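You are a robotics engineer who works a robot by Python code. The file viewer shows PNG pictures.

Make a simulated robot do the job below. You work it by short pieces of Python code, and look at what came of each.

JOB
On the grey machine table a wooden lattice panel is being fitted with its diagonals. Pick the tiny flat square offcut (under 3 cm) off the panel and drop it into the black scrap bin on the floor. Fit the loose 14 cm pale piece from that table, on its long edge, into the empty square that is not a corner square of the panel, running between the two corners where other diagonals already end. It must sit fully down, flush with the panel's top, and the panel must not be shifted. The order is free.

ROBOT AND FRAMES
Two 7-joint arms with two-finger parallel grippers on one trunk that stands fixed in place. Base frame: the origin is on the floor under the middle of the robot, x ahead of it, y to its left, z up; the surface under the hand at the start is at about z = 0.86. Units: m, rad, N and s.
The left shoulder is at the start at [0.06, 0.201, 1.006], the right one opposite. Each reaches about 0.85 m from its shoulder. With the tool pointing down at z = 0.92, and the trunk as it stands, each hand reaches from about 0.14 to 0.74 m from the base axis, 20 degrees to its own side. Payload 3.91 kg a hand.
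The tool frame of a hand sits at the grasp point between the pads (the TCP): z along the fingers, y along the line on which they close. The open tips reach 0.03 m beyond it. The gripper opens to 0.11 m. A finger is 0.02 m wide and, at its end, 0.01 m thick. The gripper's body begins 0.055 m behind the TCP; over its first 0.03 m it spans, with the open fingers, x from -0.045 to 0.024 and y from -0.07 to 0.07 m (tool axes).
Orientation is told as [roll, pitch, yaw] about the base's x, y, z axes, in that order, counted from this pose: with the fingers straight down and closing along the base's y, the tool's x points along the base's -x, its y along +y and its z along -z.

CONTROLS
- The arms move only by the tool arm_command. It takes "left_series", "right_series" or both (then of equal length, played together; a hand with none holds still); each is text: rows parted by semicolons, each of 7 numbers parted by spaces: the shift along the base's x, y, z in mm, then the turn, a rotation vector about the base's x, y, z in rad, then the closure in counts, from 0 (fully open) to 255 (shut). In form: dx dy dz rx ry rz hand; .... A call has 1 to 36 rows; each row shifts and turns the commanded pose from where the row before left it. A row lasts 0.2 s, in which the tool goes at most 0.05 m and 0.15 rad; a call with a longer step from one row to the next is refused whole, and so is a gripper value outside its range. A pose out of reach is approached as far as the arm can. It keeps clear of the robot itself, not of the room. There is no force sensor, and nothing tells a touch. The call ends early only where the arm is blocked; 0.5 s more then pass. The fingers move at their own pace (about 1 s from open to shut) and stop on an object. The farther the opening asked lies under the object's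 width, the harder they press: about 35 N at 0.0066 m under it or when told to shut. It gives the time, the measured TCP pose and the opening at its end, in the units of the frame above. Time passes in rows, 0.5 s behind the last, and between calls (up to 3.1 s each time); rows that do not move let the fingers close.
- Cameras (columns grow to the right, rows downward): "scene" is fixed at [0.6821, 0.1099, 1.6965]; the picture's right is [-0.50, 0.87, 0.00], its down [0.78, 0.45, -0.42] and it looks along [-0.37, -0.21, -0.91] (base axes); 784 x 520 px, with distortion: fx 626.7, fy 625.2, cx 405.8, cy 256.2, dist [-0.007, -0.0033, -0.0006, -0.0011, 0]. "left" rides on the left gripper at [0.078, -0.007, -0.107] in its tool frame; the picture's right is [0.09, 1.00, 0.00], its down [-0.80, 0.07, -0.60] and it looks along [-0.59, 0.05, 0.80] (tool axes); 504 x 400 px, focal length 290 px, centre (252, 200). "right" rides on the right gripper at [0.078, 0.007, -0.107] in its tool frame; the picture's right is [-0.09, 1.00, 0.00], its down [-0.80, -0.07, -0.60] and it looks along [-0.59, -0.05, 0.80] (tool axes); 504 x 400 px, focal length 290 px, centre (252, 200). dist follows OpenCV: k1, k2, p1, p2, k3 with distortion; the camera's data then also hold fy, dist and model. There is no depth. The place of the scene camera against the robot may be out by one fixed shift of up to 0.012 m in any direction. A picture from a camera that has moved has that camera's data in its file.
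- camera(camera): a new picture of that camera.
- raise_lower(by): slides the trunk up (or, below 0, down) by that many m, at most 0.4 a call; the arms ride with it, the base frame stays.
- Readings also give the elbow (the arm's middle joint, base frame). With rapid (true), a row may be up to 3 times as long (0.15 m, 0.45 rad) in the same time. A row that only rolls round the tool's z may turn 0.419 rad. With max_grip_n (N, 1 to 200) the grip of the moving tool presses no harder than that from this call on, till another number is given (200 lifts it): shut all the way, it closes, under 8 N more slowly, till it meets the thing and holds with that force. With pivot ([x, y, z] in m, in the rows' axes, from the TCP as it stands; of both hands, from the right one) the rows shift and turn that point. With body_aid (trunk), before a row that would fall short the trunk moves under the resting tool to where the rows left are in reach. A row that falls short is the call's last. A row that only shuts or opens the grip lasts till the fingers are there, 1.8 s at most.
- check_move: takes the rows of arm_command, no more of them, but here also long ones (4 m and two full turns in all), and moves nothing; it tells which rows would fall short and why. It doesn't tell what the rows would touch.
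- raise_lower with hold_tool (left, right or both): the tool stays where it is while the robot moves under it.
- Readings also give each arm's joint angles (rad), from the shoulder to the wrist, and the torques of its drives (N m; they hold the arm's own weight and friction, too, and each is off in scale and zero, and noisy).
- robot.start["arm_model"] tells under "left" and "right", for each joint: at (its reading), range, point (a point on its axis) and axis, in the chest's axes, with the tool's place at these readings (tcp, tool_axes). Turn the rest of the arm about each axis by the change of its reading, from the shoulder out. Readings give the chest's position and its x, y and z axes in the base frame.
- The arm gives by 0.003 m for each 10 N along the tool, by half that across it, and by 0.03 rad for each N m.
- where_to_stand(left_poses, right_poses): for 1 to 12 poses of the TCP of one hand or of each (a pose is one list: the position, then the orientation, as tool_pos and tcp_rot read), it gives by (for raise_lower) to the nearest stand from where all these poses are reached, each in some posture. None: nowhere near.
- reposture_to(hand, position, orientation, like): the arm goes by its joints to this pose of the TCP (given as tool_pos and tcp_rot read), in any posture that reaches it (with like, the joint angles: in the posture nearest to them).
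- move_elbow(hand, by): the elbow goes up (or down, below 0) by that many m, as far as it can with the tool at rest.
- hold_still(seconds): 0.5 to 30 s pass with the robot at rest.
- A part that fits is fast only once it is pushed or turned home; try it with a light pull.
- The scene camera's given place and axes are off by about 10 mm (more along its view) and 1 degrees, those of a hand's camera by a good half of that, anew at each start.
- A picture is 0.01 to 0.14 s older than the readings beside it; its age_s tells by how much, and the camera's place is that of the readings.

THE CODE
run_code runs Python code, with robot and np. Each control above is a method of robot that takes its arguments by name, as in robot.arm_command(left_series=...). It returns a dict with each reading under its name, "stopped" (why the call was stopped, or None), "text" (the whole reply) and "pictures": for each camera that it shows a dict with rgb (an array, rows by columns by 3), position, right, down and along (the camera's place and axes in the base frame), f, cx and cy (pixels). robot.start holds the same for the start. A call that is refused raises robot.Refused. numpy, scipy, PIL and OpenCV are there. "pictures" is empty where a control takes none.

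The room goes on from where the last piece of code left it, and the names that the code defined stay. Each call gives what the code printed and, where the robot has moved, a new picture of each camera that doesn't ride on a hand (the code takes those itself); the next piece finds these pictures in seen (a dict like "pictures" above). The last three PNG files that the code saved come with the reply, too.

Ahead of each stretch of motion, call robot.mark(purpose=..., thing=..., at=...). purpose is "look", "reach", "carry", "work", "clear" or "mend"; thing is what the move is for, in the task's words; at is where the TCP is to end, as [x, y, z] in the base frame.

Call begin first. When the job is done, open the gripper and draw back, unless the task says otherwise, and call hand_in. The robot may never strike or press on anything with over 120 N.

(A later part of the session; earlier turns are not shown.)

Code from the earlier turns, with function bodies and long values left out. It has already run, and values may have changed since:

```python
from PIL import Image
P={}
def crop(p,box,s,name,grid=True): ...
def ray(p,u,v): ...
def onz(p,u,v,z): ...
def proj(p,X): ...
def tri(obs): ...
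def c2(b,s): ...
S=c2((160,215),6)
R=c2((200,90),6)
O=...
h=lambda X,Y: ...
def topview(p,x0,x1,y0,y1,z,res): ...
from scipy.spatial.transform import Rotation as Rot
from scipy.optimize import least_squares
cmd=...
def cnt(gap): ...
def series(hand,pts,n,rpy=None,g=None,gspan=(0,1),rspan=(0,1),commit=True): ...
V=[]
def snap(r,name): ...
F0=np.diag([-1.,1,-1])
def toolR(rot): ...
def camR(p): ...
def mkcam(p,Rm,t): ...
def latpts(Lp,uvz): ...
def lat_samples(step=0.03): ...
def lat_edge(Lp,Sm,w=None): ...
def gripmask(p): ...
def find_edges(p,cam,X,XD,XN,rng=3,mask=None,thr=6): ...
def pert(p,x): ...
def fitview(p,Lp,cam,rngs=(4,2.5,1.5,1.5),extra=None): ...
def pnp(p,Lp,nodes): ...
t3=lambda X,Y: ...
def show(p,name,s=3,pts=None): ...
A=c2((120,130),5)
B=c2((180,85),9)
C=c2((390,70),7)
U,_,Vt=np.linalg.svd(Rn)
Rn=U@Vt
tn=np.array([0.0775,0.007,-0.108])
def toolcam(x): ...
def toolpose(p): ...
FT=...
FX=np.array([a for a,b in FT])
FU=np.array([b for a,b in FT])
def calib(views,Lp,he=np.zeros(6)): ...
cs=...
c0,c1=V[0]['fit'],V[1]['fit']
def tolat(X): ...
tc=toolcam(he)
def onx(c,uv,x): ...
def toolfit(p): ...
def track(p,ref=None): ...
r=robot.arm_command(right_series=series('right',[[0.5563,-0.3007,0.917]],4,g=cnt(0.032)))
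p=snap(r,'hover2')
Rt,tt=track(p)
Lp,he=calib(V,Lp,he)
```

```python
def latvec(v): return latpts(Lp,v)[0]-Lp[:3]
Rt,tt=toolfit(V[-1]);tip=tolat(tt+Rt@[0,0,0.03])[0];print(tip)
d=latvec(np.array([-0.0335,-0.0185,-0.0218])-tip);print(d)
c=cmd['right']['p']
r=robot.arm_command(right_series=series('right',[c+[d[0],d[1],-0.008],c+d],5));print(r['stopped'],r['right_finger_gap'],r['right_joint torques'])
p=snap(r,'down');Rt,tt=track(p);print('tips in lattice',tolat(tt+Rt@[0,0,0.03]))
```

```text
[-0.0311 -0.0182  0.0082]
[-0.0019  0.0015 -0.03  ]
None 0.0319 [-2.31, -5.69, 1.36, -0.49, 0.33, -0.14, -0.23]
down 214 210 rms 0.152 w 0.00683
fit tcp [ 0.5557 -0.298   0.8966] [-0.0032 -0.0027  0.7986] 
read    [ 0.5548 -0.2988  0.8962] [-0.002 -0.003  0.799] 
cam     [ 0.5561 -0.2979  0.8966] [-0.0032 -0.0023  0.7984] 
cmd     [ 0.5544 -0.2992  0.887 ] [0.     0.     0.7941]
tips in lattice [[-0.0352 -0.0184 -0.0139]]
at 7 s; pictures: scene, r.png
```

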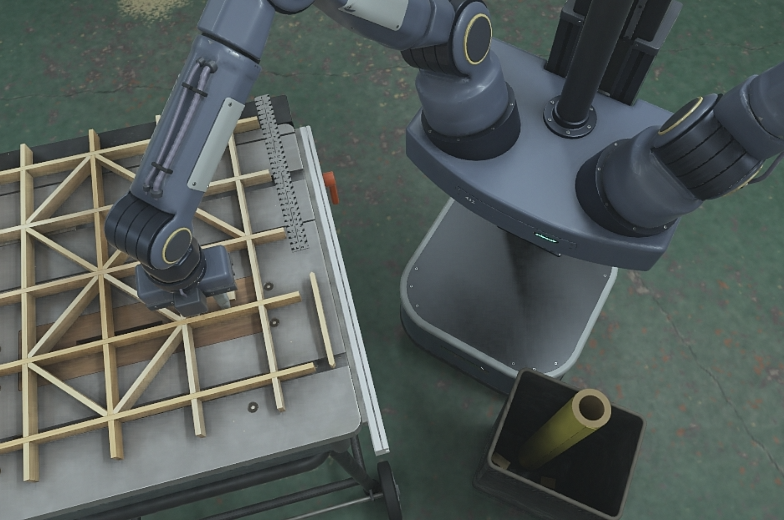

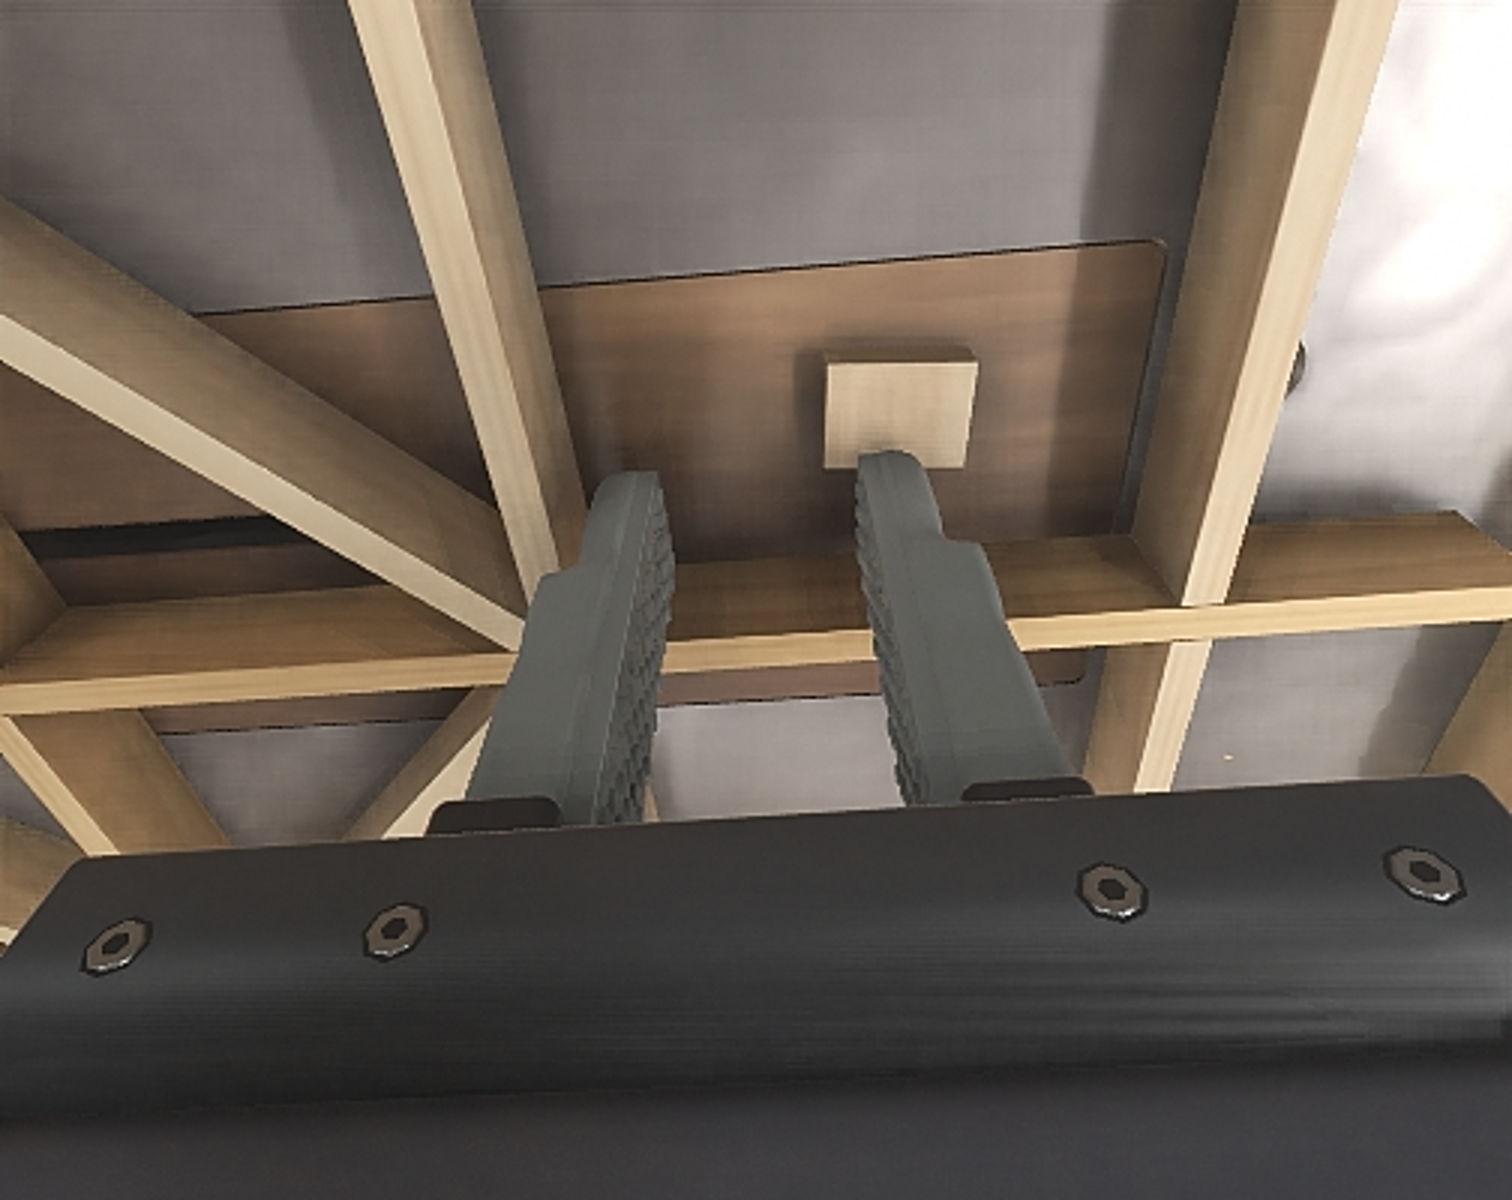

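```python
sc_down=seen['scene']
crop(V[-1],(180,100,350,220),8,'a.png')
crop(sc_down,(150,250,270,340),10,'b.png')
cd=V[-1]['fit']
for q in [(827,364),(977,362),(963,467),(825,467)]:
    print(tolat(onz(cd,*t3(*q),Lp[2]-0.0169)))
Rt,tt=toolfit(V[-1])
for x in(0.01,-0.01):
    for y in(0.016,0.0255,-0.016,-0.0255): print(x,y,tolat(tt+Rt@[x,y,0.03]),proj(cs,tt+Rt@[x,y,0.03]))
cs2=fitview(dict(sc_down),Lp,cs,rngs=(2,1.5));print(cs2['position']-cs['position'])
d=np.abs(sc_down['rgb'].astype(int)-P['scene']['rgb'].astype(int)).max(2);Image.fromarray(np.clip(d*4,0,255).astype(np.uint8)).resize((1568,1040)).save('c.png')
```

```text
[[-0.0474 -0.0429 -0.0169]]
[[-0.0707 -0.0413 -0.0169]]
[[-0.0695 -0.0231 -0.0169]]
[[-0.0465 -0.025  -0.0169]]
0.01 0.016 [[-0.0511 -0.0284 -0.014 ]] [[220.9793 297.3695]]
0.01 0.0255 [[-0.0606 -0.0285 -0.014 ]] [[227.6289 295.7004]]
0.01 -0.016 [[-0.0191 -0.0283 -0.0139]] [[198.4633 303.0203]]
0.01 -0.0255 [[-0.0096 -0.0283 -0.0139]] [[191.744  304.7064]]
-0.01 0.016 [[-0.0512 -0.0084 -0.0139]] [[223.077  310.0387]]
-0.01 0.0255 [[-0.0607 -0.0085 -0.014 ]] [[229.7864 308.3384]]
-0.01 -0.016 [[-0.0192 -0.0083 -0.0138]] [[200.3573 315.7952]]
-0.01 -0.0255 [[-0.0097 -0.0083 -0.0138]] [[193.5768 317.5129]]
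None 1022 995 rms 0.127 w 0.00705
[-0.0019  0.0006 -0.0009]
at 7 s; pictures: a.png, b.png, c.png
```

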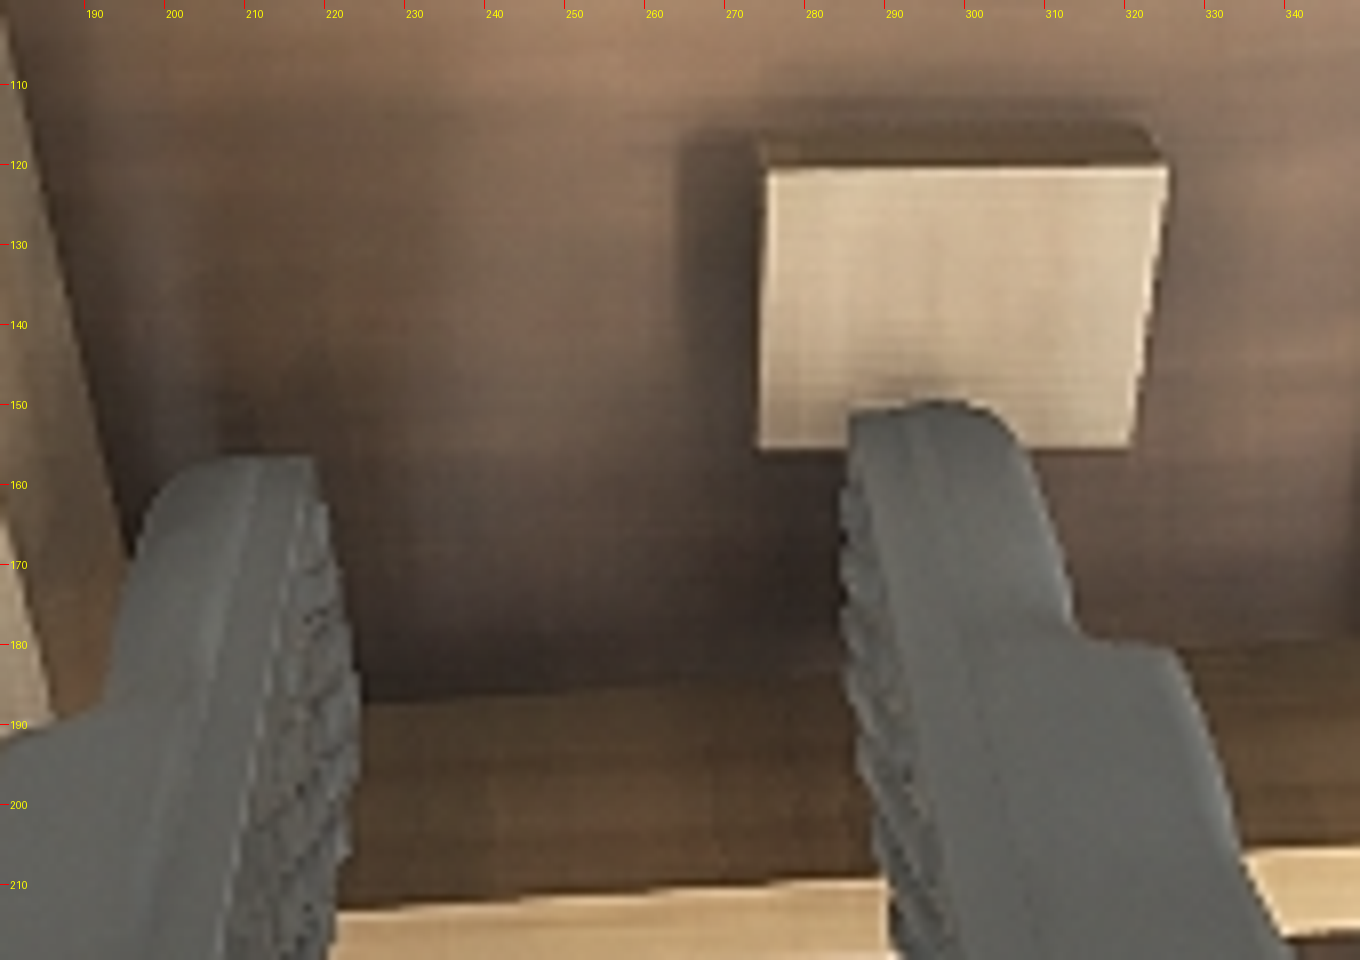

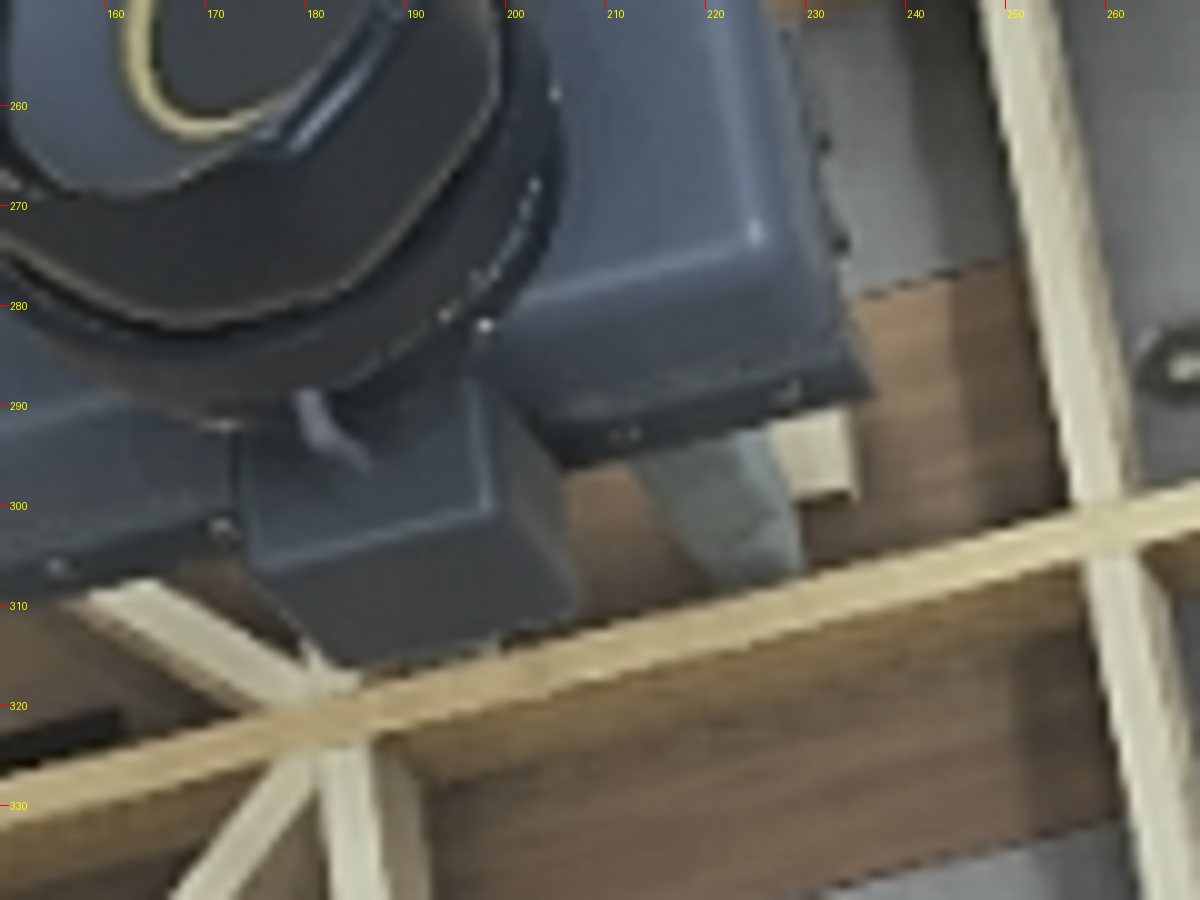

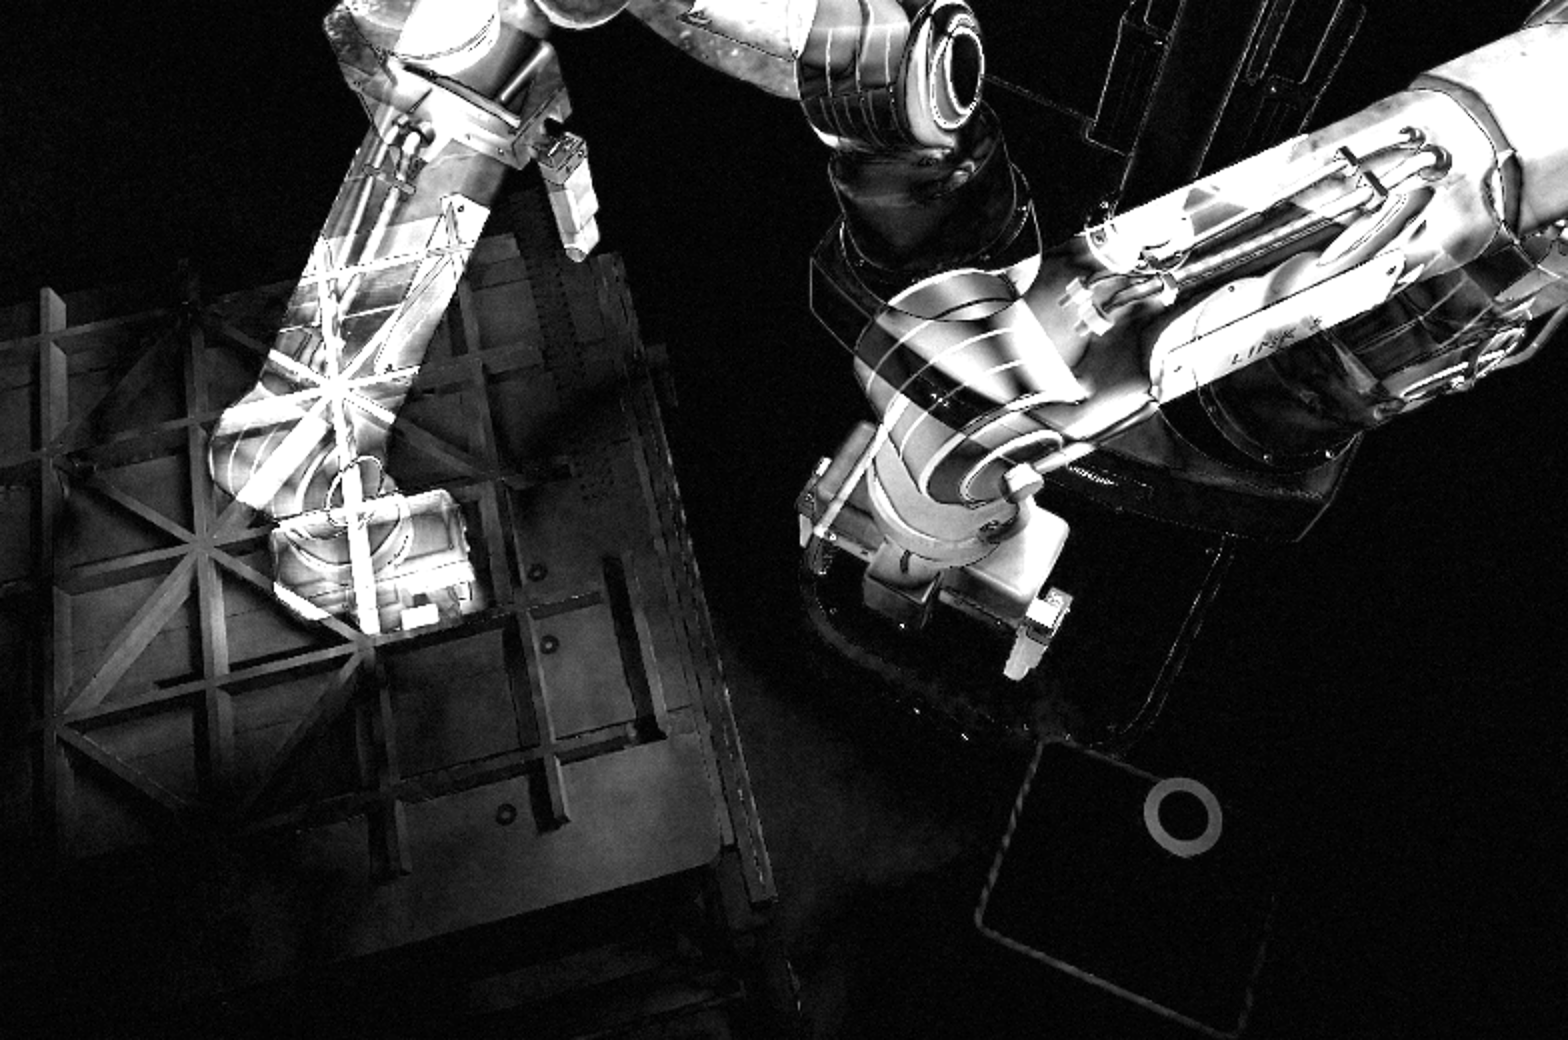

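```python
A2=c2((180,100),8)
Xt=onz(cd,*A2(1169,166),Lp[2]-0.0169)
for hh in(0.005,0.006,0.007): print(hh,proj(cd,Xt-[0,0,hh]),A2(1143,124))
Rt,tt=toolfit(V[-1]);tip=tolat(tt+Rt@[0,0,0.03])[0]
d=latvec([-0.0585-tip[0],-0.0331-tip[1]+0.0008,0]);c=cmd['right']['p'];print(d)
tgt=c+d+[0,0,0.024]
robot.mark(purpose='mend',thing='tiny flat square offcut',at=list(tgt))
r=robot.arm_command(right_series=series('right',[c+[0,0,0.015],c+d*0.3+[0,0,0.022],tgt],6,rpy=[0,0,np.radians(41.6)],g=cnt(0.042),gspan=(0.45,0.9),rspan=(0.4,1)));print(r['stopped'],r['right_finger_gap'],r['right_joint torques'])
p=snap(r,'hover3');Rt,tt=track(p);print('tips in lattice',tolat(tt+Rt@[0,0,0.03]))
```

```text
0.005 [[323.4839 116.3588]] (322.375, 115.0)
0.006 [[323.0705 115.6074]] (322.375, 115.0)
0.007 [[322.6617 114.8646]] (322.375, 115.0)
[-0.0264  0.0064  0.    ]
None 0.042 [-5.45, -13.26, 2.59, -5.49, 0.07, 0.08, -0.18]
hover3 237 236 rms 0.15 w 0.00687
fit tcp [ 0.5272 -0.2908  0.9125] [-0.0028  0.0017  0.7276] 
read    [ 0.5286 -0.2911  0.9119] [-0.004  0.002  0.726] 
cam     [ 0.5274 -0.2923  0.9125] [-0.0035  0.0036  0.7246] 
cmd     [ 0.528  -0.2928  0.911 ] [0.     0.     0.7261]
tips in lattice [[-0.0606 -0.0333  0.002 ]]
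at 9 s; pictures: scene, r.png
```

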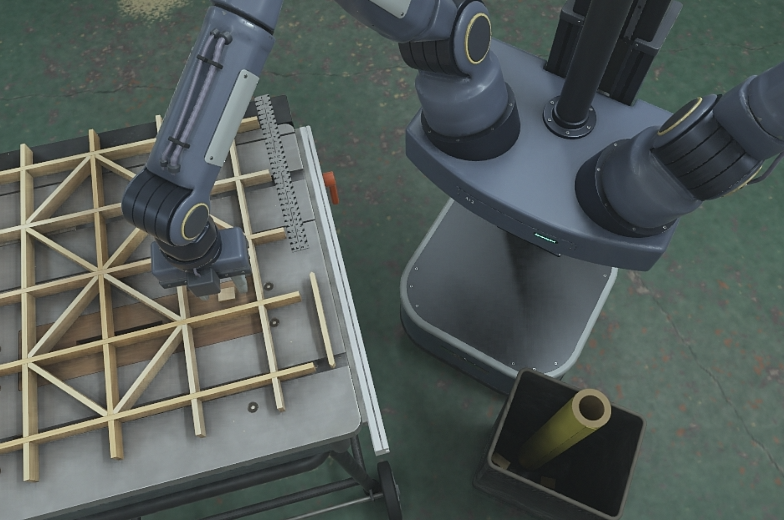

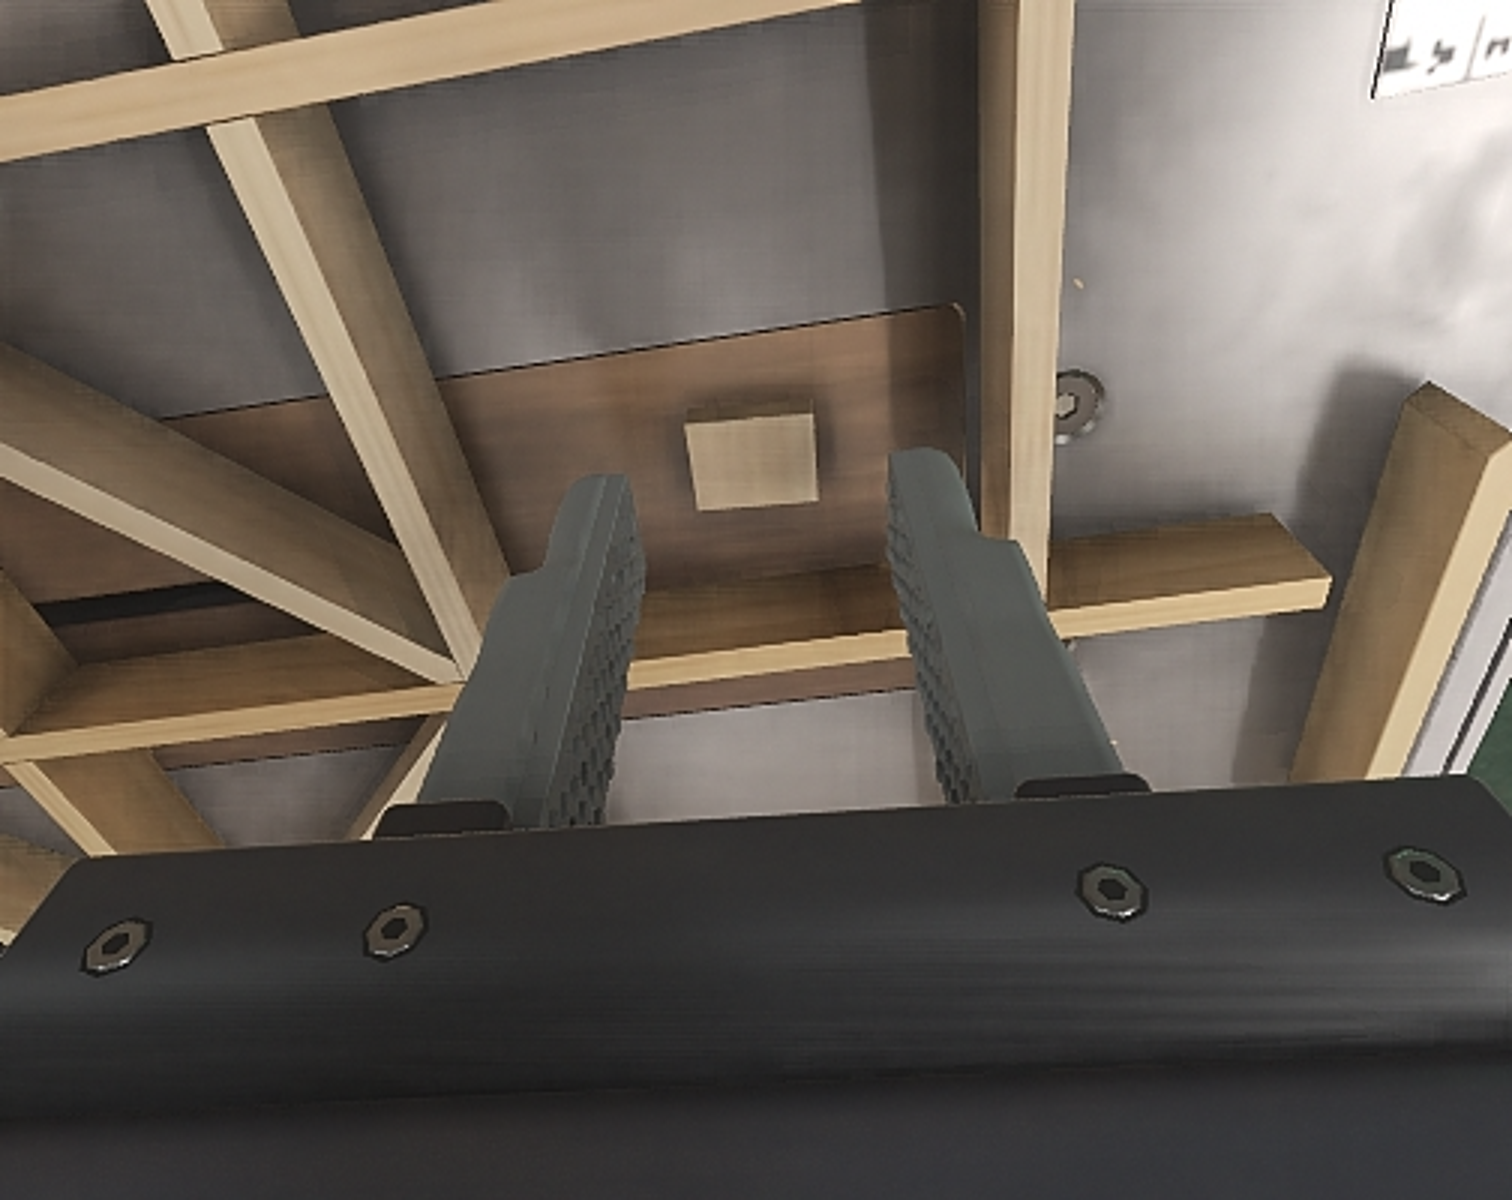

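```python
cd=V[-1]['fit']
oc=np.array([tolat(onz(cd,*t3(*q),Lp[2]-0.0169))[0] for q in [(684,424),(815,413),(819,500),(697,510)]]);print(oc,oc.mean(0))
Rt,tt=toolfit(V[-1]);tip=tolat(tt+Rt@[0,0,0.03])[0]
d=latvec([oc.mean(0)[0]-tip[0]-0.0005,oc.mean(0)[1]-tip[1],-0.0192-tip[2]]);c=cmd['right']['p'];print(d)
robot.mark(purpose='reach',thing='tiny flat square offcut',at=list(c+d))
r=robot.arm_command(right_series=series('right',[c+d],4));print(r['stopped'],r['right_finger_gap'],r['right_joint torques'])
p=snap(r,'down2');Rt,tt=track(p);print('tips in lattice',tolat(tt+Rt@[0,0,0.03]))
```

```text
[[-0.048  -0.0434 -0.0169]
 [-0.0718 -0.0419 -0.0169]
 [-0.0705 -0.0239 -0.0169]
 [-0.0468 -0.0254 -0.0169]] [-0.0593 -0.0336 -0.0169]
[ 0.0003 -0.0008 -0.0212]
None 0.042 [-5.46, -13.19, 2.24, -5.78, 0.0, -0.12, -0.12]
down2 218 217 rms 0.158 w 0.00686
fit tcp [ 0.5282 -0.2911  0.8929] [-0.0013  0.0031  0.7287] 
read    [ 0.5296 -0.292   0.8911] [-0.002  0.002  0.726] 
cam     [ 0.5288 -0.291   0.8912] [-0.0022  0.0052  0.7289] 
cmd     [ 0.5283 -0.2936  0.8898] [0.     0.     0.7261]
tips in lattice [[-0.0597 -0.0329 -0.0176]]
at 10 s; pictures: scene, r.png
```

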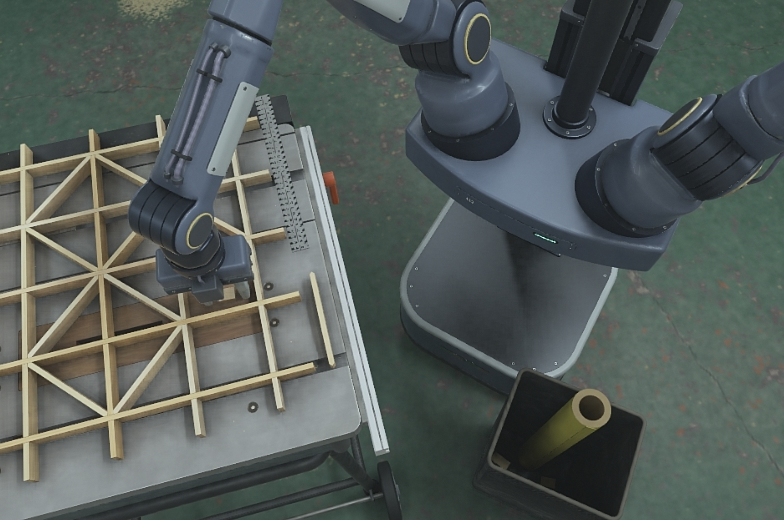

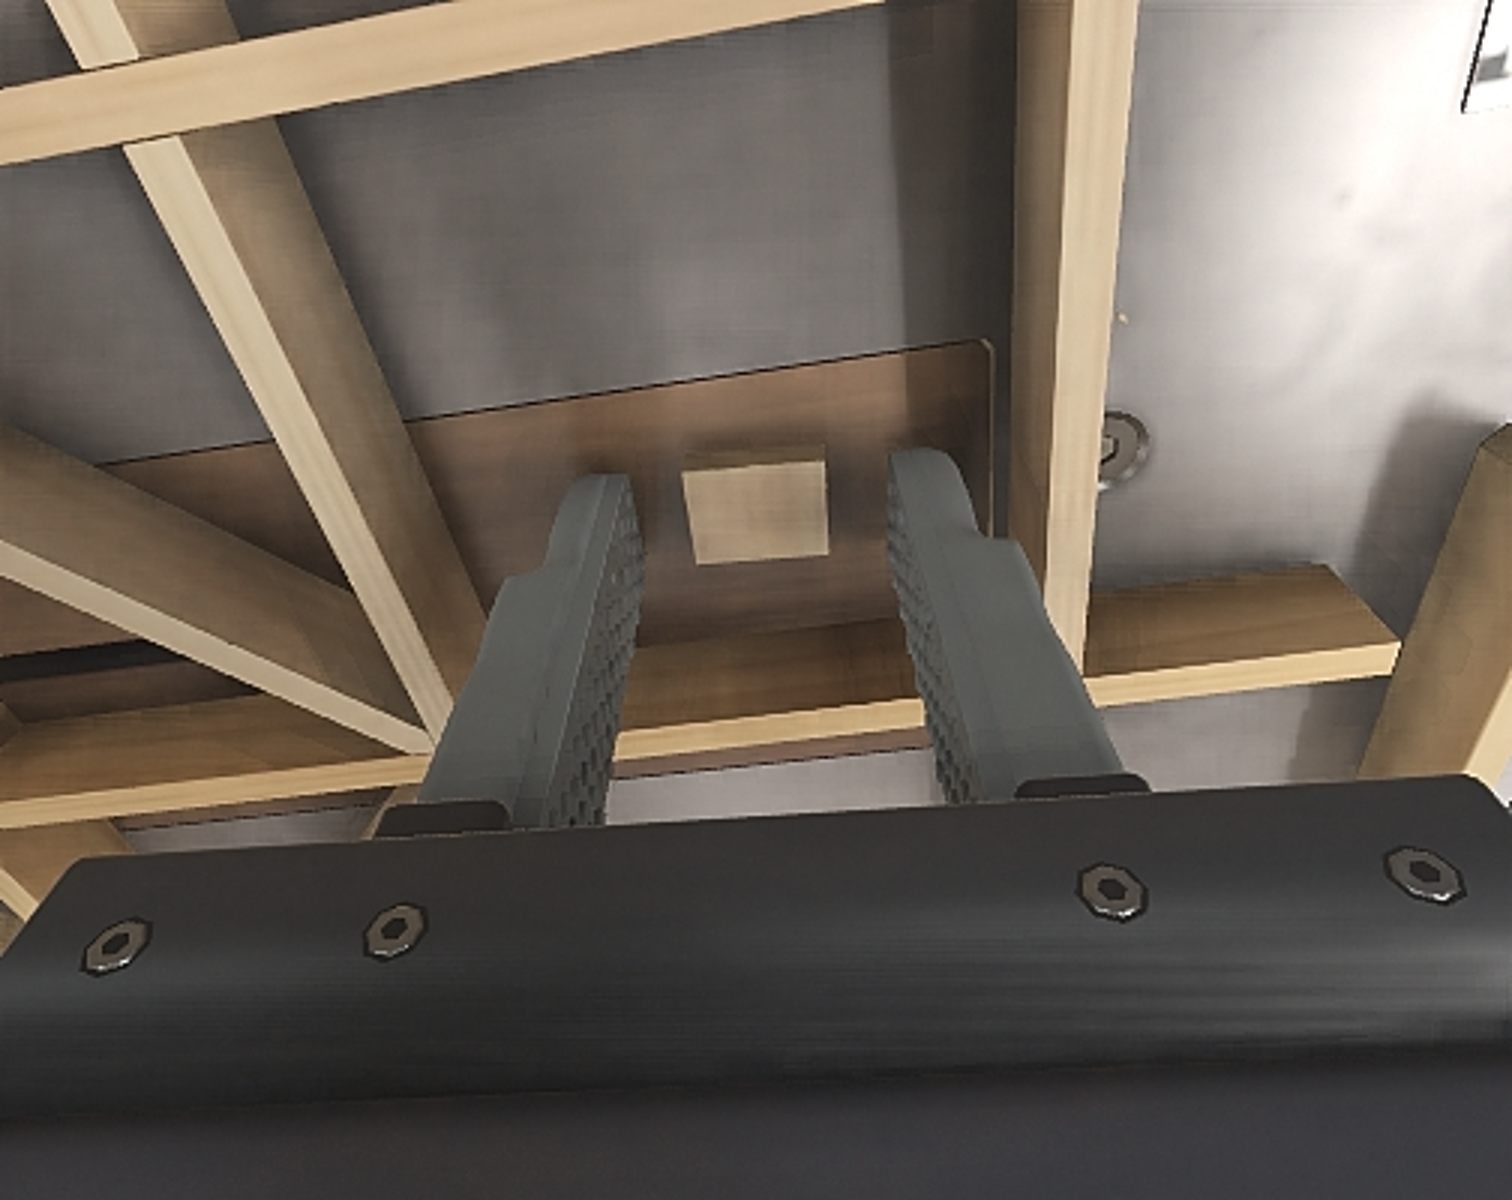

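```python
r=robot.arm_command(right_series="0 0 -2 0 0 0 175;0 0 0 0 0 0 255",max_grip_n=20);print(r['stopped'],r['right_finger_gap'],r['right_joint torques'])
cmd['right']['p']=cmd['right']['p']+[0,0,-0.002];cmd['right']['g']=255
p=snap(r,'grip');Rt,tt=track(p);print('tips in lattice',tolat(tt+Rt@[0,0,0.03]))
```

```text
None 0.0224 [-4.88, -12.78, 2.11, -4.94, -0.03, -0.13, -0.14]
grip 206 206 rms 0.157 w 0.00686
fit tcp [ 0.5291 -0.2916  0.89  ] [-0.0004  0.0013  0.7282] 
read    [ 0.5284 -0.2923  0.891 ] [0.001 0.001 0.726] 
cam     [ 0.5286 -0.2911  0.89  ] [0.0001 0.0014 0.7263] 
cmd     [ 0.5283 -0.2936  0.8878] [0.     0.     0.7261]
tips in lattice [[-0.0587 -0.0326 -0.0205]]
at 12 s; pictures: scene, r.png
```

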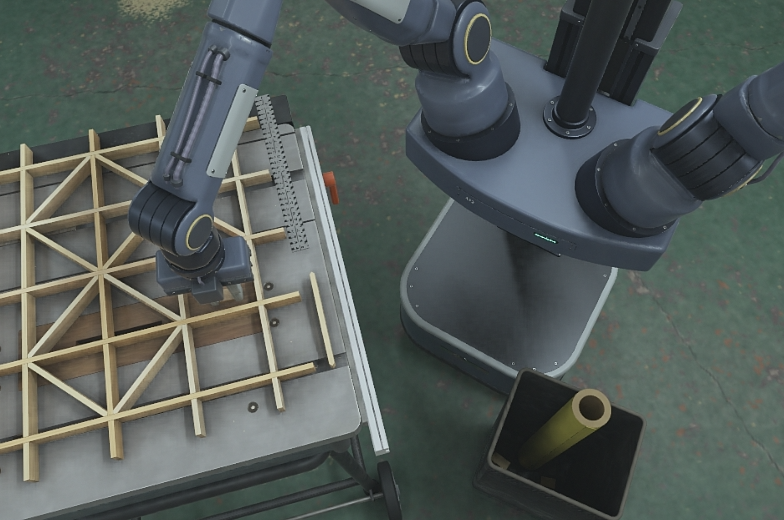

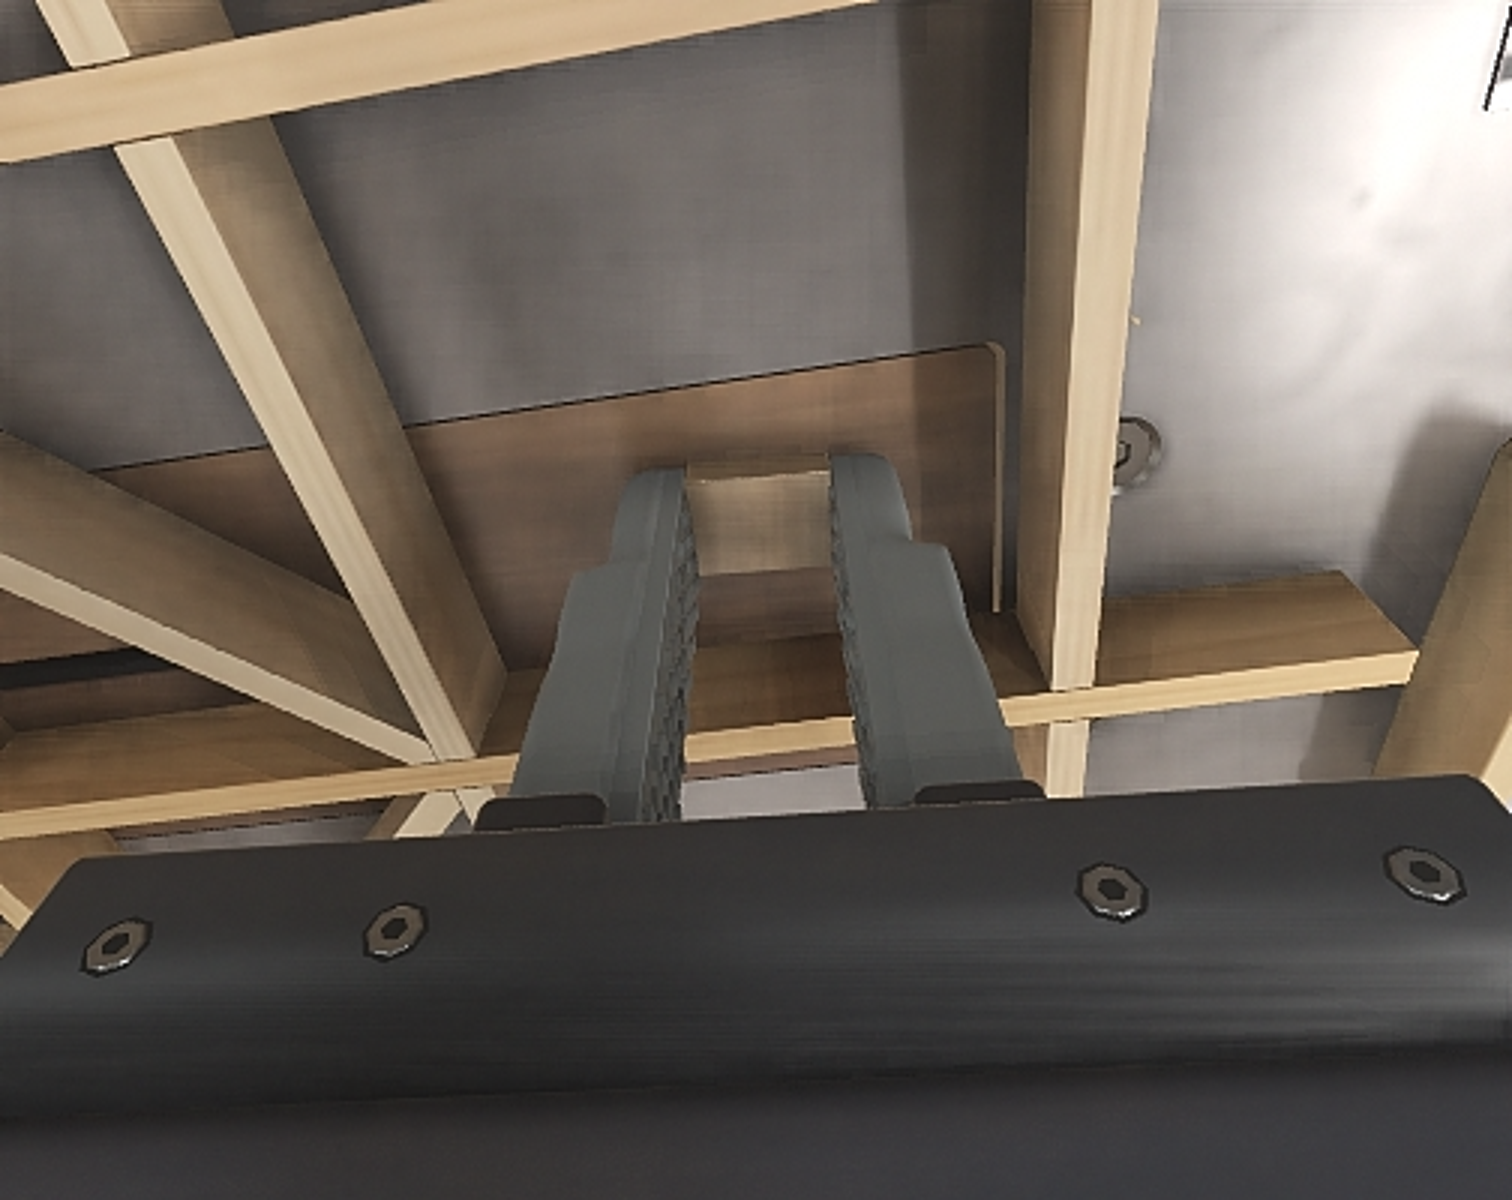

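```python
cs=fitview(P['scene'],Lp,cs,rngs=(2,1.5))
X,e=tri([(cs,h(977,922)),(V[0]['fit'],h(888,130))]);print(X,e)
Bn=c2((460,350),5)
print([onz(cs,*Bn(*q),X[2])[:2] for q in [(325,112),(912,350),(780,828),(160,560)]])
for z in(0.6,0.65,0.7):print(onz(cs,*Bn(658,290),z),np.linalg.norm(onz(cs,*Bn(560,280),z)-onz(cs,*Bn(756,300),z)))
print('foot',onz(cs,*Bn(352,548),0.01),np.linalg.norm(onz(cs,*Bn(305,510),0.01)-onz(cs,*Bn(388,592),0.01)))
c=cmd['right']['p']
path=[c+[0,0,0.045],[0.515,-0.25,0.965],[0.46,-0.05,0.955],[0.43,0.13,0.86],[0.425,0.205,0.76],[0.425,0.21,0.70]]
rs=series('right',path,22,commit=False);print(robot.check_move(right_series=rs)['text']);print(rs)
```

```text
None 1202 1196 rms 0.129 w 0.00706
[0.4806 0.1522 0.4996] [np.float64(0.00029434715561812275), np.float64(0.0002943471556179894)]
[array([0.2974, 0.1371]), array([0.2689, 0.3682]), array([0.4502, 0.3891]), array([0.4791, 0.1578])]
[0.3291 0.2618 0.6   ] 0.0677280575696708
[0.3455 0.2544 0.65  ] 0.06463580216647159
[0.3619 0.2471 0.7   ] 0.06154354676327234
foot [0.3382 0.2638 0.01  ] 0.05686546914149467
every row is in reach
0.000 0.000 8.698 0.00000 0.00000 0.00000 255;0.000 0.000 17.370 0.00000 0.00000 0.00000 255;-0.019 0.060 20.054 0.00000 0.00000 0.00000 255;-5.717 18.476 21.906 0.00000 0.00000 0.00000 255;-9.980 33.189 9.131 0.00000 0.00000 0.00000 255;-10.900 36.480 -0.622 0.00000 0.00000 0.00000 255;-11.560 39.000 -1.400 0.00000 0.00000 0.00000 255;-11.395 40.072 -2.099 0.00000 0.00000 0.00000 255;-10.406 39.697 -2.718 0.00000 0.00000 0.00000 255;-8.596 37.877 -3.263 0.00000 0.00000 0.00000 255;-7.443 37.120 -8.158 0.00000 0.00000 0.00000 255;-7.059 37.286 -15.422 0.00000 0.00000 0.00000 255;-6.282 36.260 -20.543 0.00000 0.00000 0.00000 255;-5.110 34.043 -23.520 0.00000 0.00000 0.00000 255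;-3.545 30.635 -24.354 0.00000 0.00000 0.00000 255;-2.352 29.590 -26.596 0.00000 0.00000 0.00000 255;-1.909 28.388 -32.056 0.00000 0.00000 0.00000 255;-0.932 16.867 -30.418 0.00000 0.00000 0.00000 255;-0.109 5.302 -26.507 0.00000 0.00000 0.00000 255;0.000 2.303 -22.751 0.00000 0.00000 0.00000 255;0.000 0.840 -16.680 0.00000 0.00000 0.00000 255;0.000 0.102 -7.869 0.00000 0.00000 0.00000 255
at 12 s; pictures: scene
```

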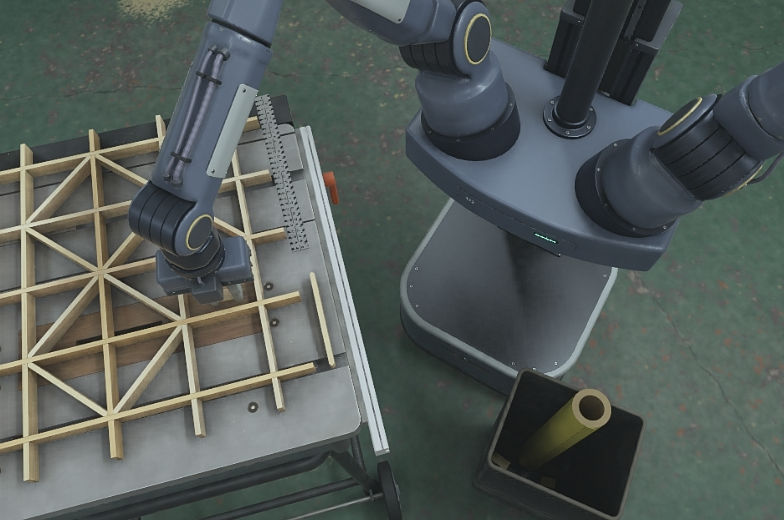

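```python
path=[c+[0,0,0.045],[0.515,-0.25,0.965],[0.46,-0.05,0.955],[0.425,0.13,0.86],[0.418,0.203,0.76],[0.418,0.208,0.69]]
robot.mark(purpose='carry',thing='tiny flat square offcut',at=path[-1])
r=robot.arm_command(right_series=series('right',path,22));print(r['text'])
p=snap(r,'bin');pb=V.pop()
```

```text
time: 16.8
left_tool_pos: [0.3282, 0.4313, 1.1303]
left_tcp_rot: [0.002, 0.004, 0.5]
left_finger_gap: 0.1101
left_joint angles: [-0.201, -0.08, -0.508, 1.477, -0.375, 1.621, 0.152]
left_joint torques: [-1.16, -2.57, 2.33, -5.82, -0.03, -0.05, -0.34]
left_elbow: [0.031, 0.3236, 1.3186]
right_tool_pos: [0.4169, 0.2093, 0.6927]
right_tcp_rot: [-0.001, 0.001, 0.726]
right_finger_gap: 0.0224
right_joint angles: [-0.773, 1.497, -0.003, 1.103, -0.339, 0.82, 0.314]
right_joint torques: [-4.9, -16.9, 1.86, -4.69, 0.05, -0.13, -0.13]
right_elbow: [0.2996, 0.0101, 1.1091]
right joints allow a turn about the tool's z of: [3.316, -3.665]
trunk travel left (down, up): [-0.45, 0.14]
chest position: [0.0016, 0.0028, 1.0056]
chest axes: [[1.0, 0.0, -0.0015], [0.0, 1.0, -0.0017], [0.0015, 0.0017, 1.0]]
at 17 s; pictures: scene, r.png
```

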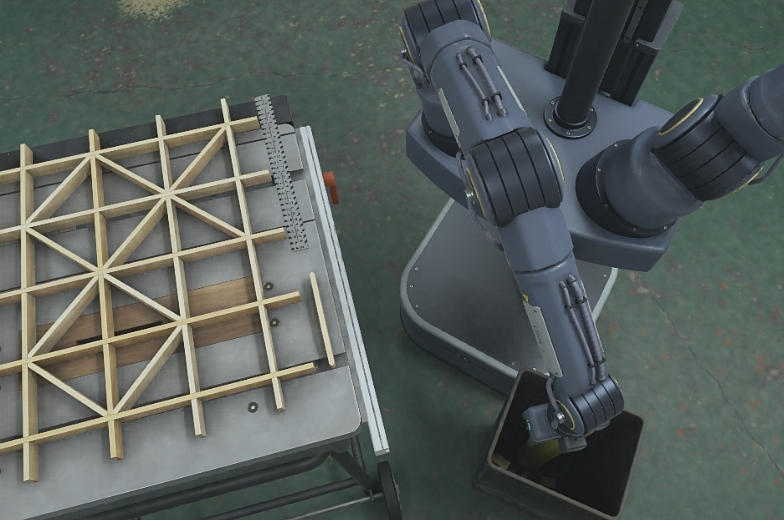

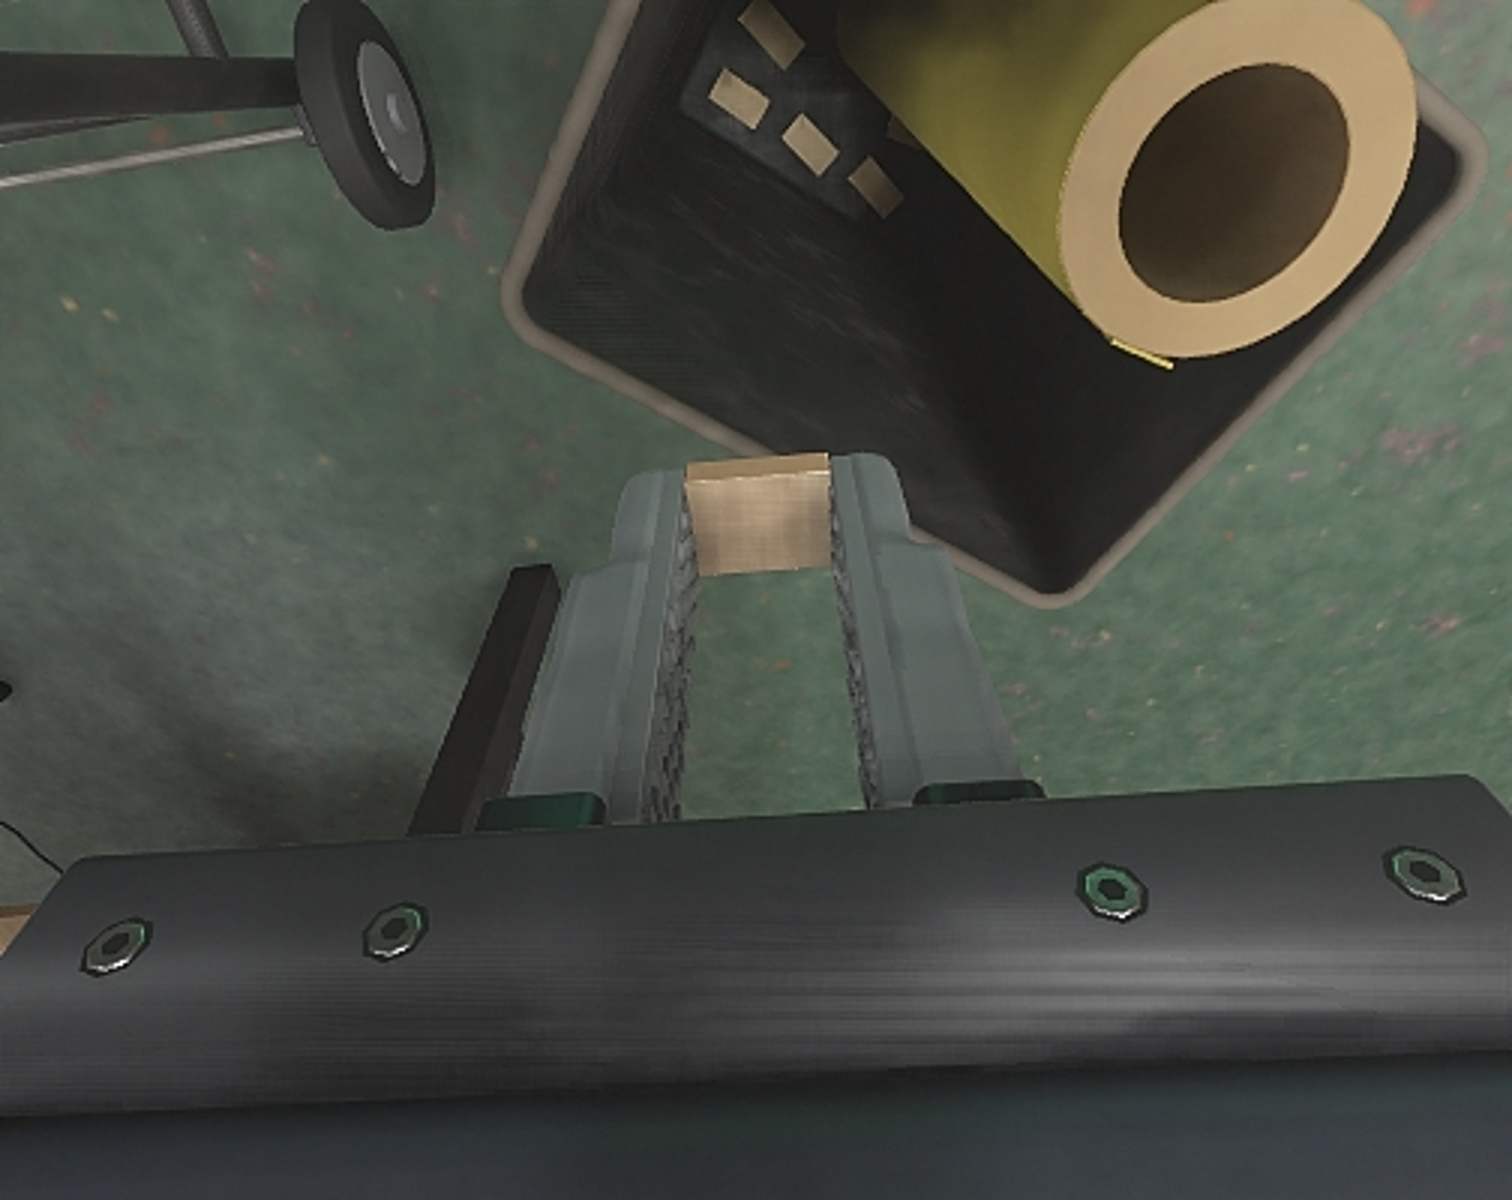

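```python
Rt,tt=toolpose(pb);tc=toolcam(he);cb=mkcam(pb,Rt@camR(tc),tt+Rt@tc['position'])
print('drop line in picture x3',proj(cb,[[tt[0],tt[1],0.5],[tt[0],tt[1],0.02]])*3)
robot.mark(purpose='clear',thing='tiny flat square offcut',at=list(cmd['right']['p']))
g=cnt(0.04);r=robot.arm_command(right_series=f"0 0 0 0 0 0 {g};0 0 0 0 0 0 {g}");cmd['right']['g']=g;print(r['stopped'],r['right_finger_gap'])
p=snap(r,'bin2');pb2=V.pop()
crop(np.hstack([pb['rgb'][0:110,200:330],pb2['rgb'][0:110,200:330]]),(0,0,260,110),6,'a.png',grid=False)
```

```text
drop line in picture x3 [[757.9048 256.3564]
 [756.0797  85.8853]]
None 0.0403
at 18 s; pictures: scene, r.png, a.png
```

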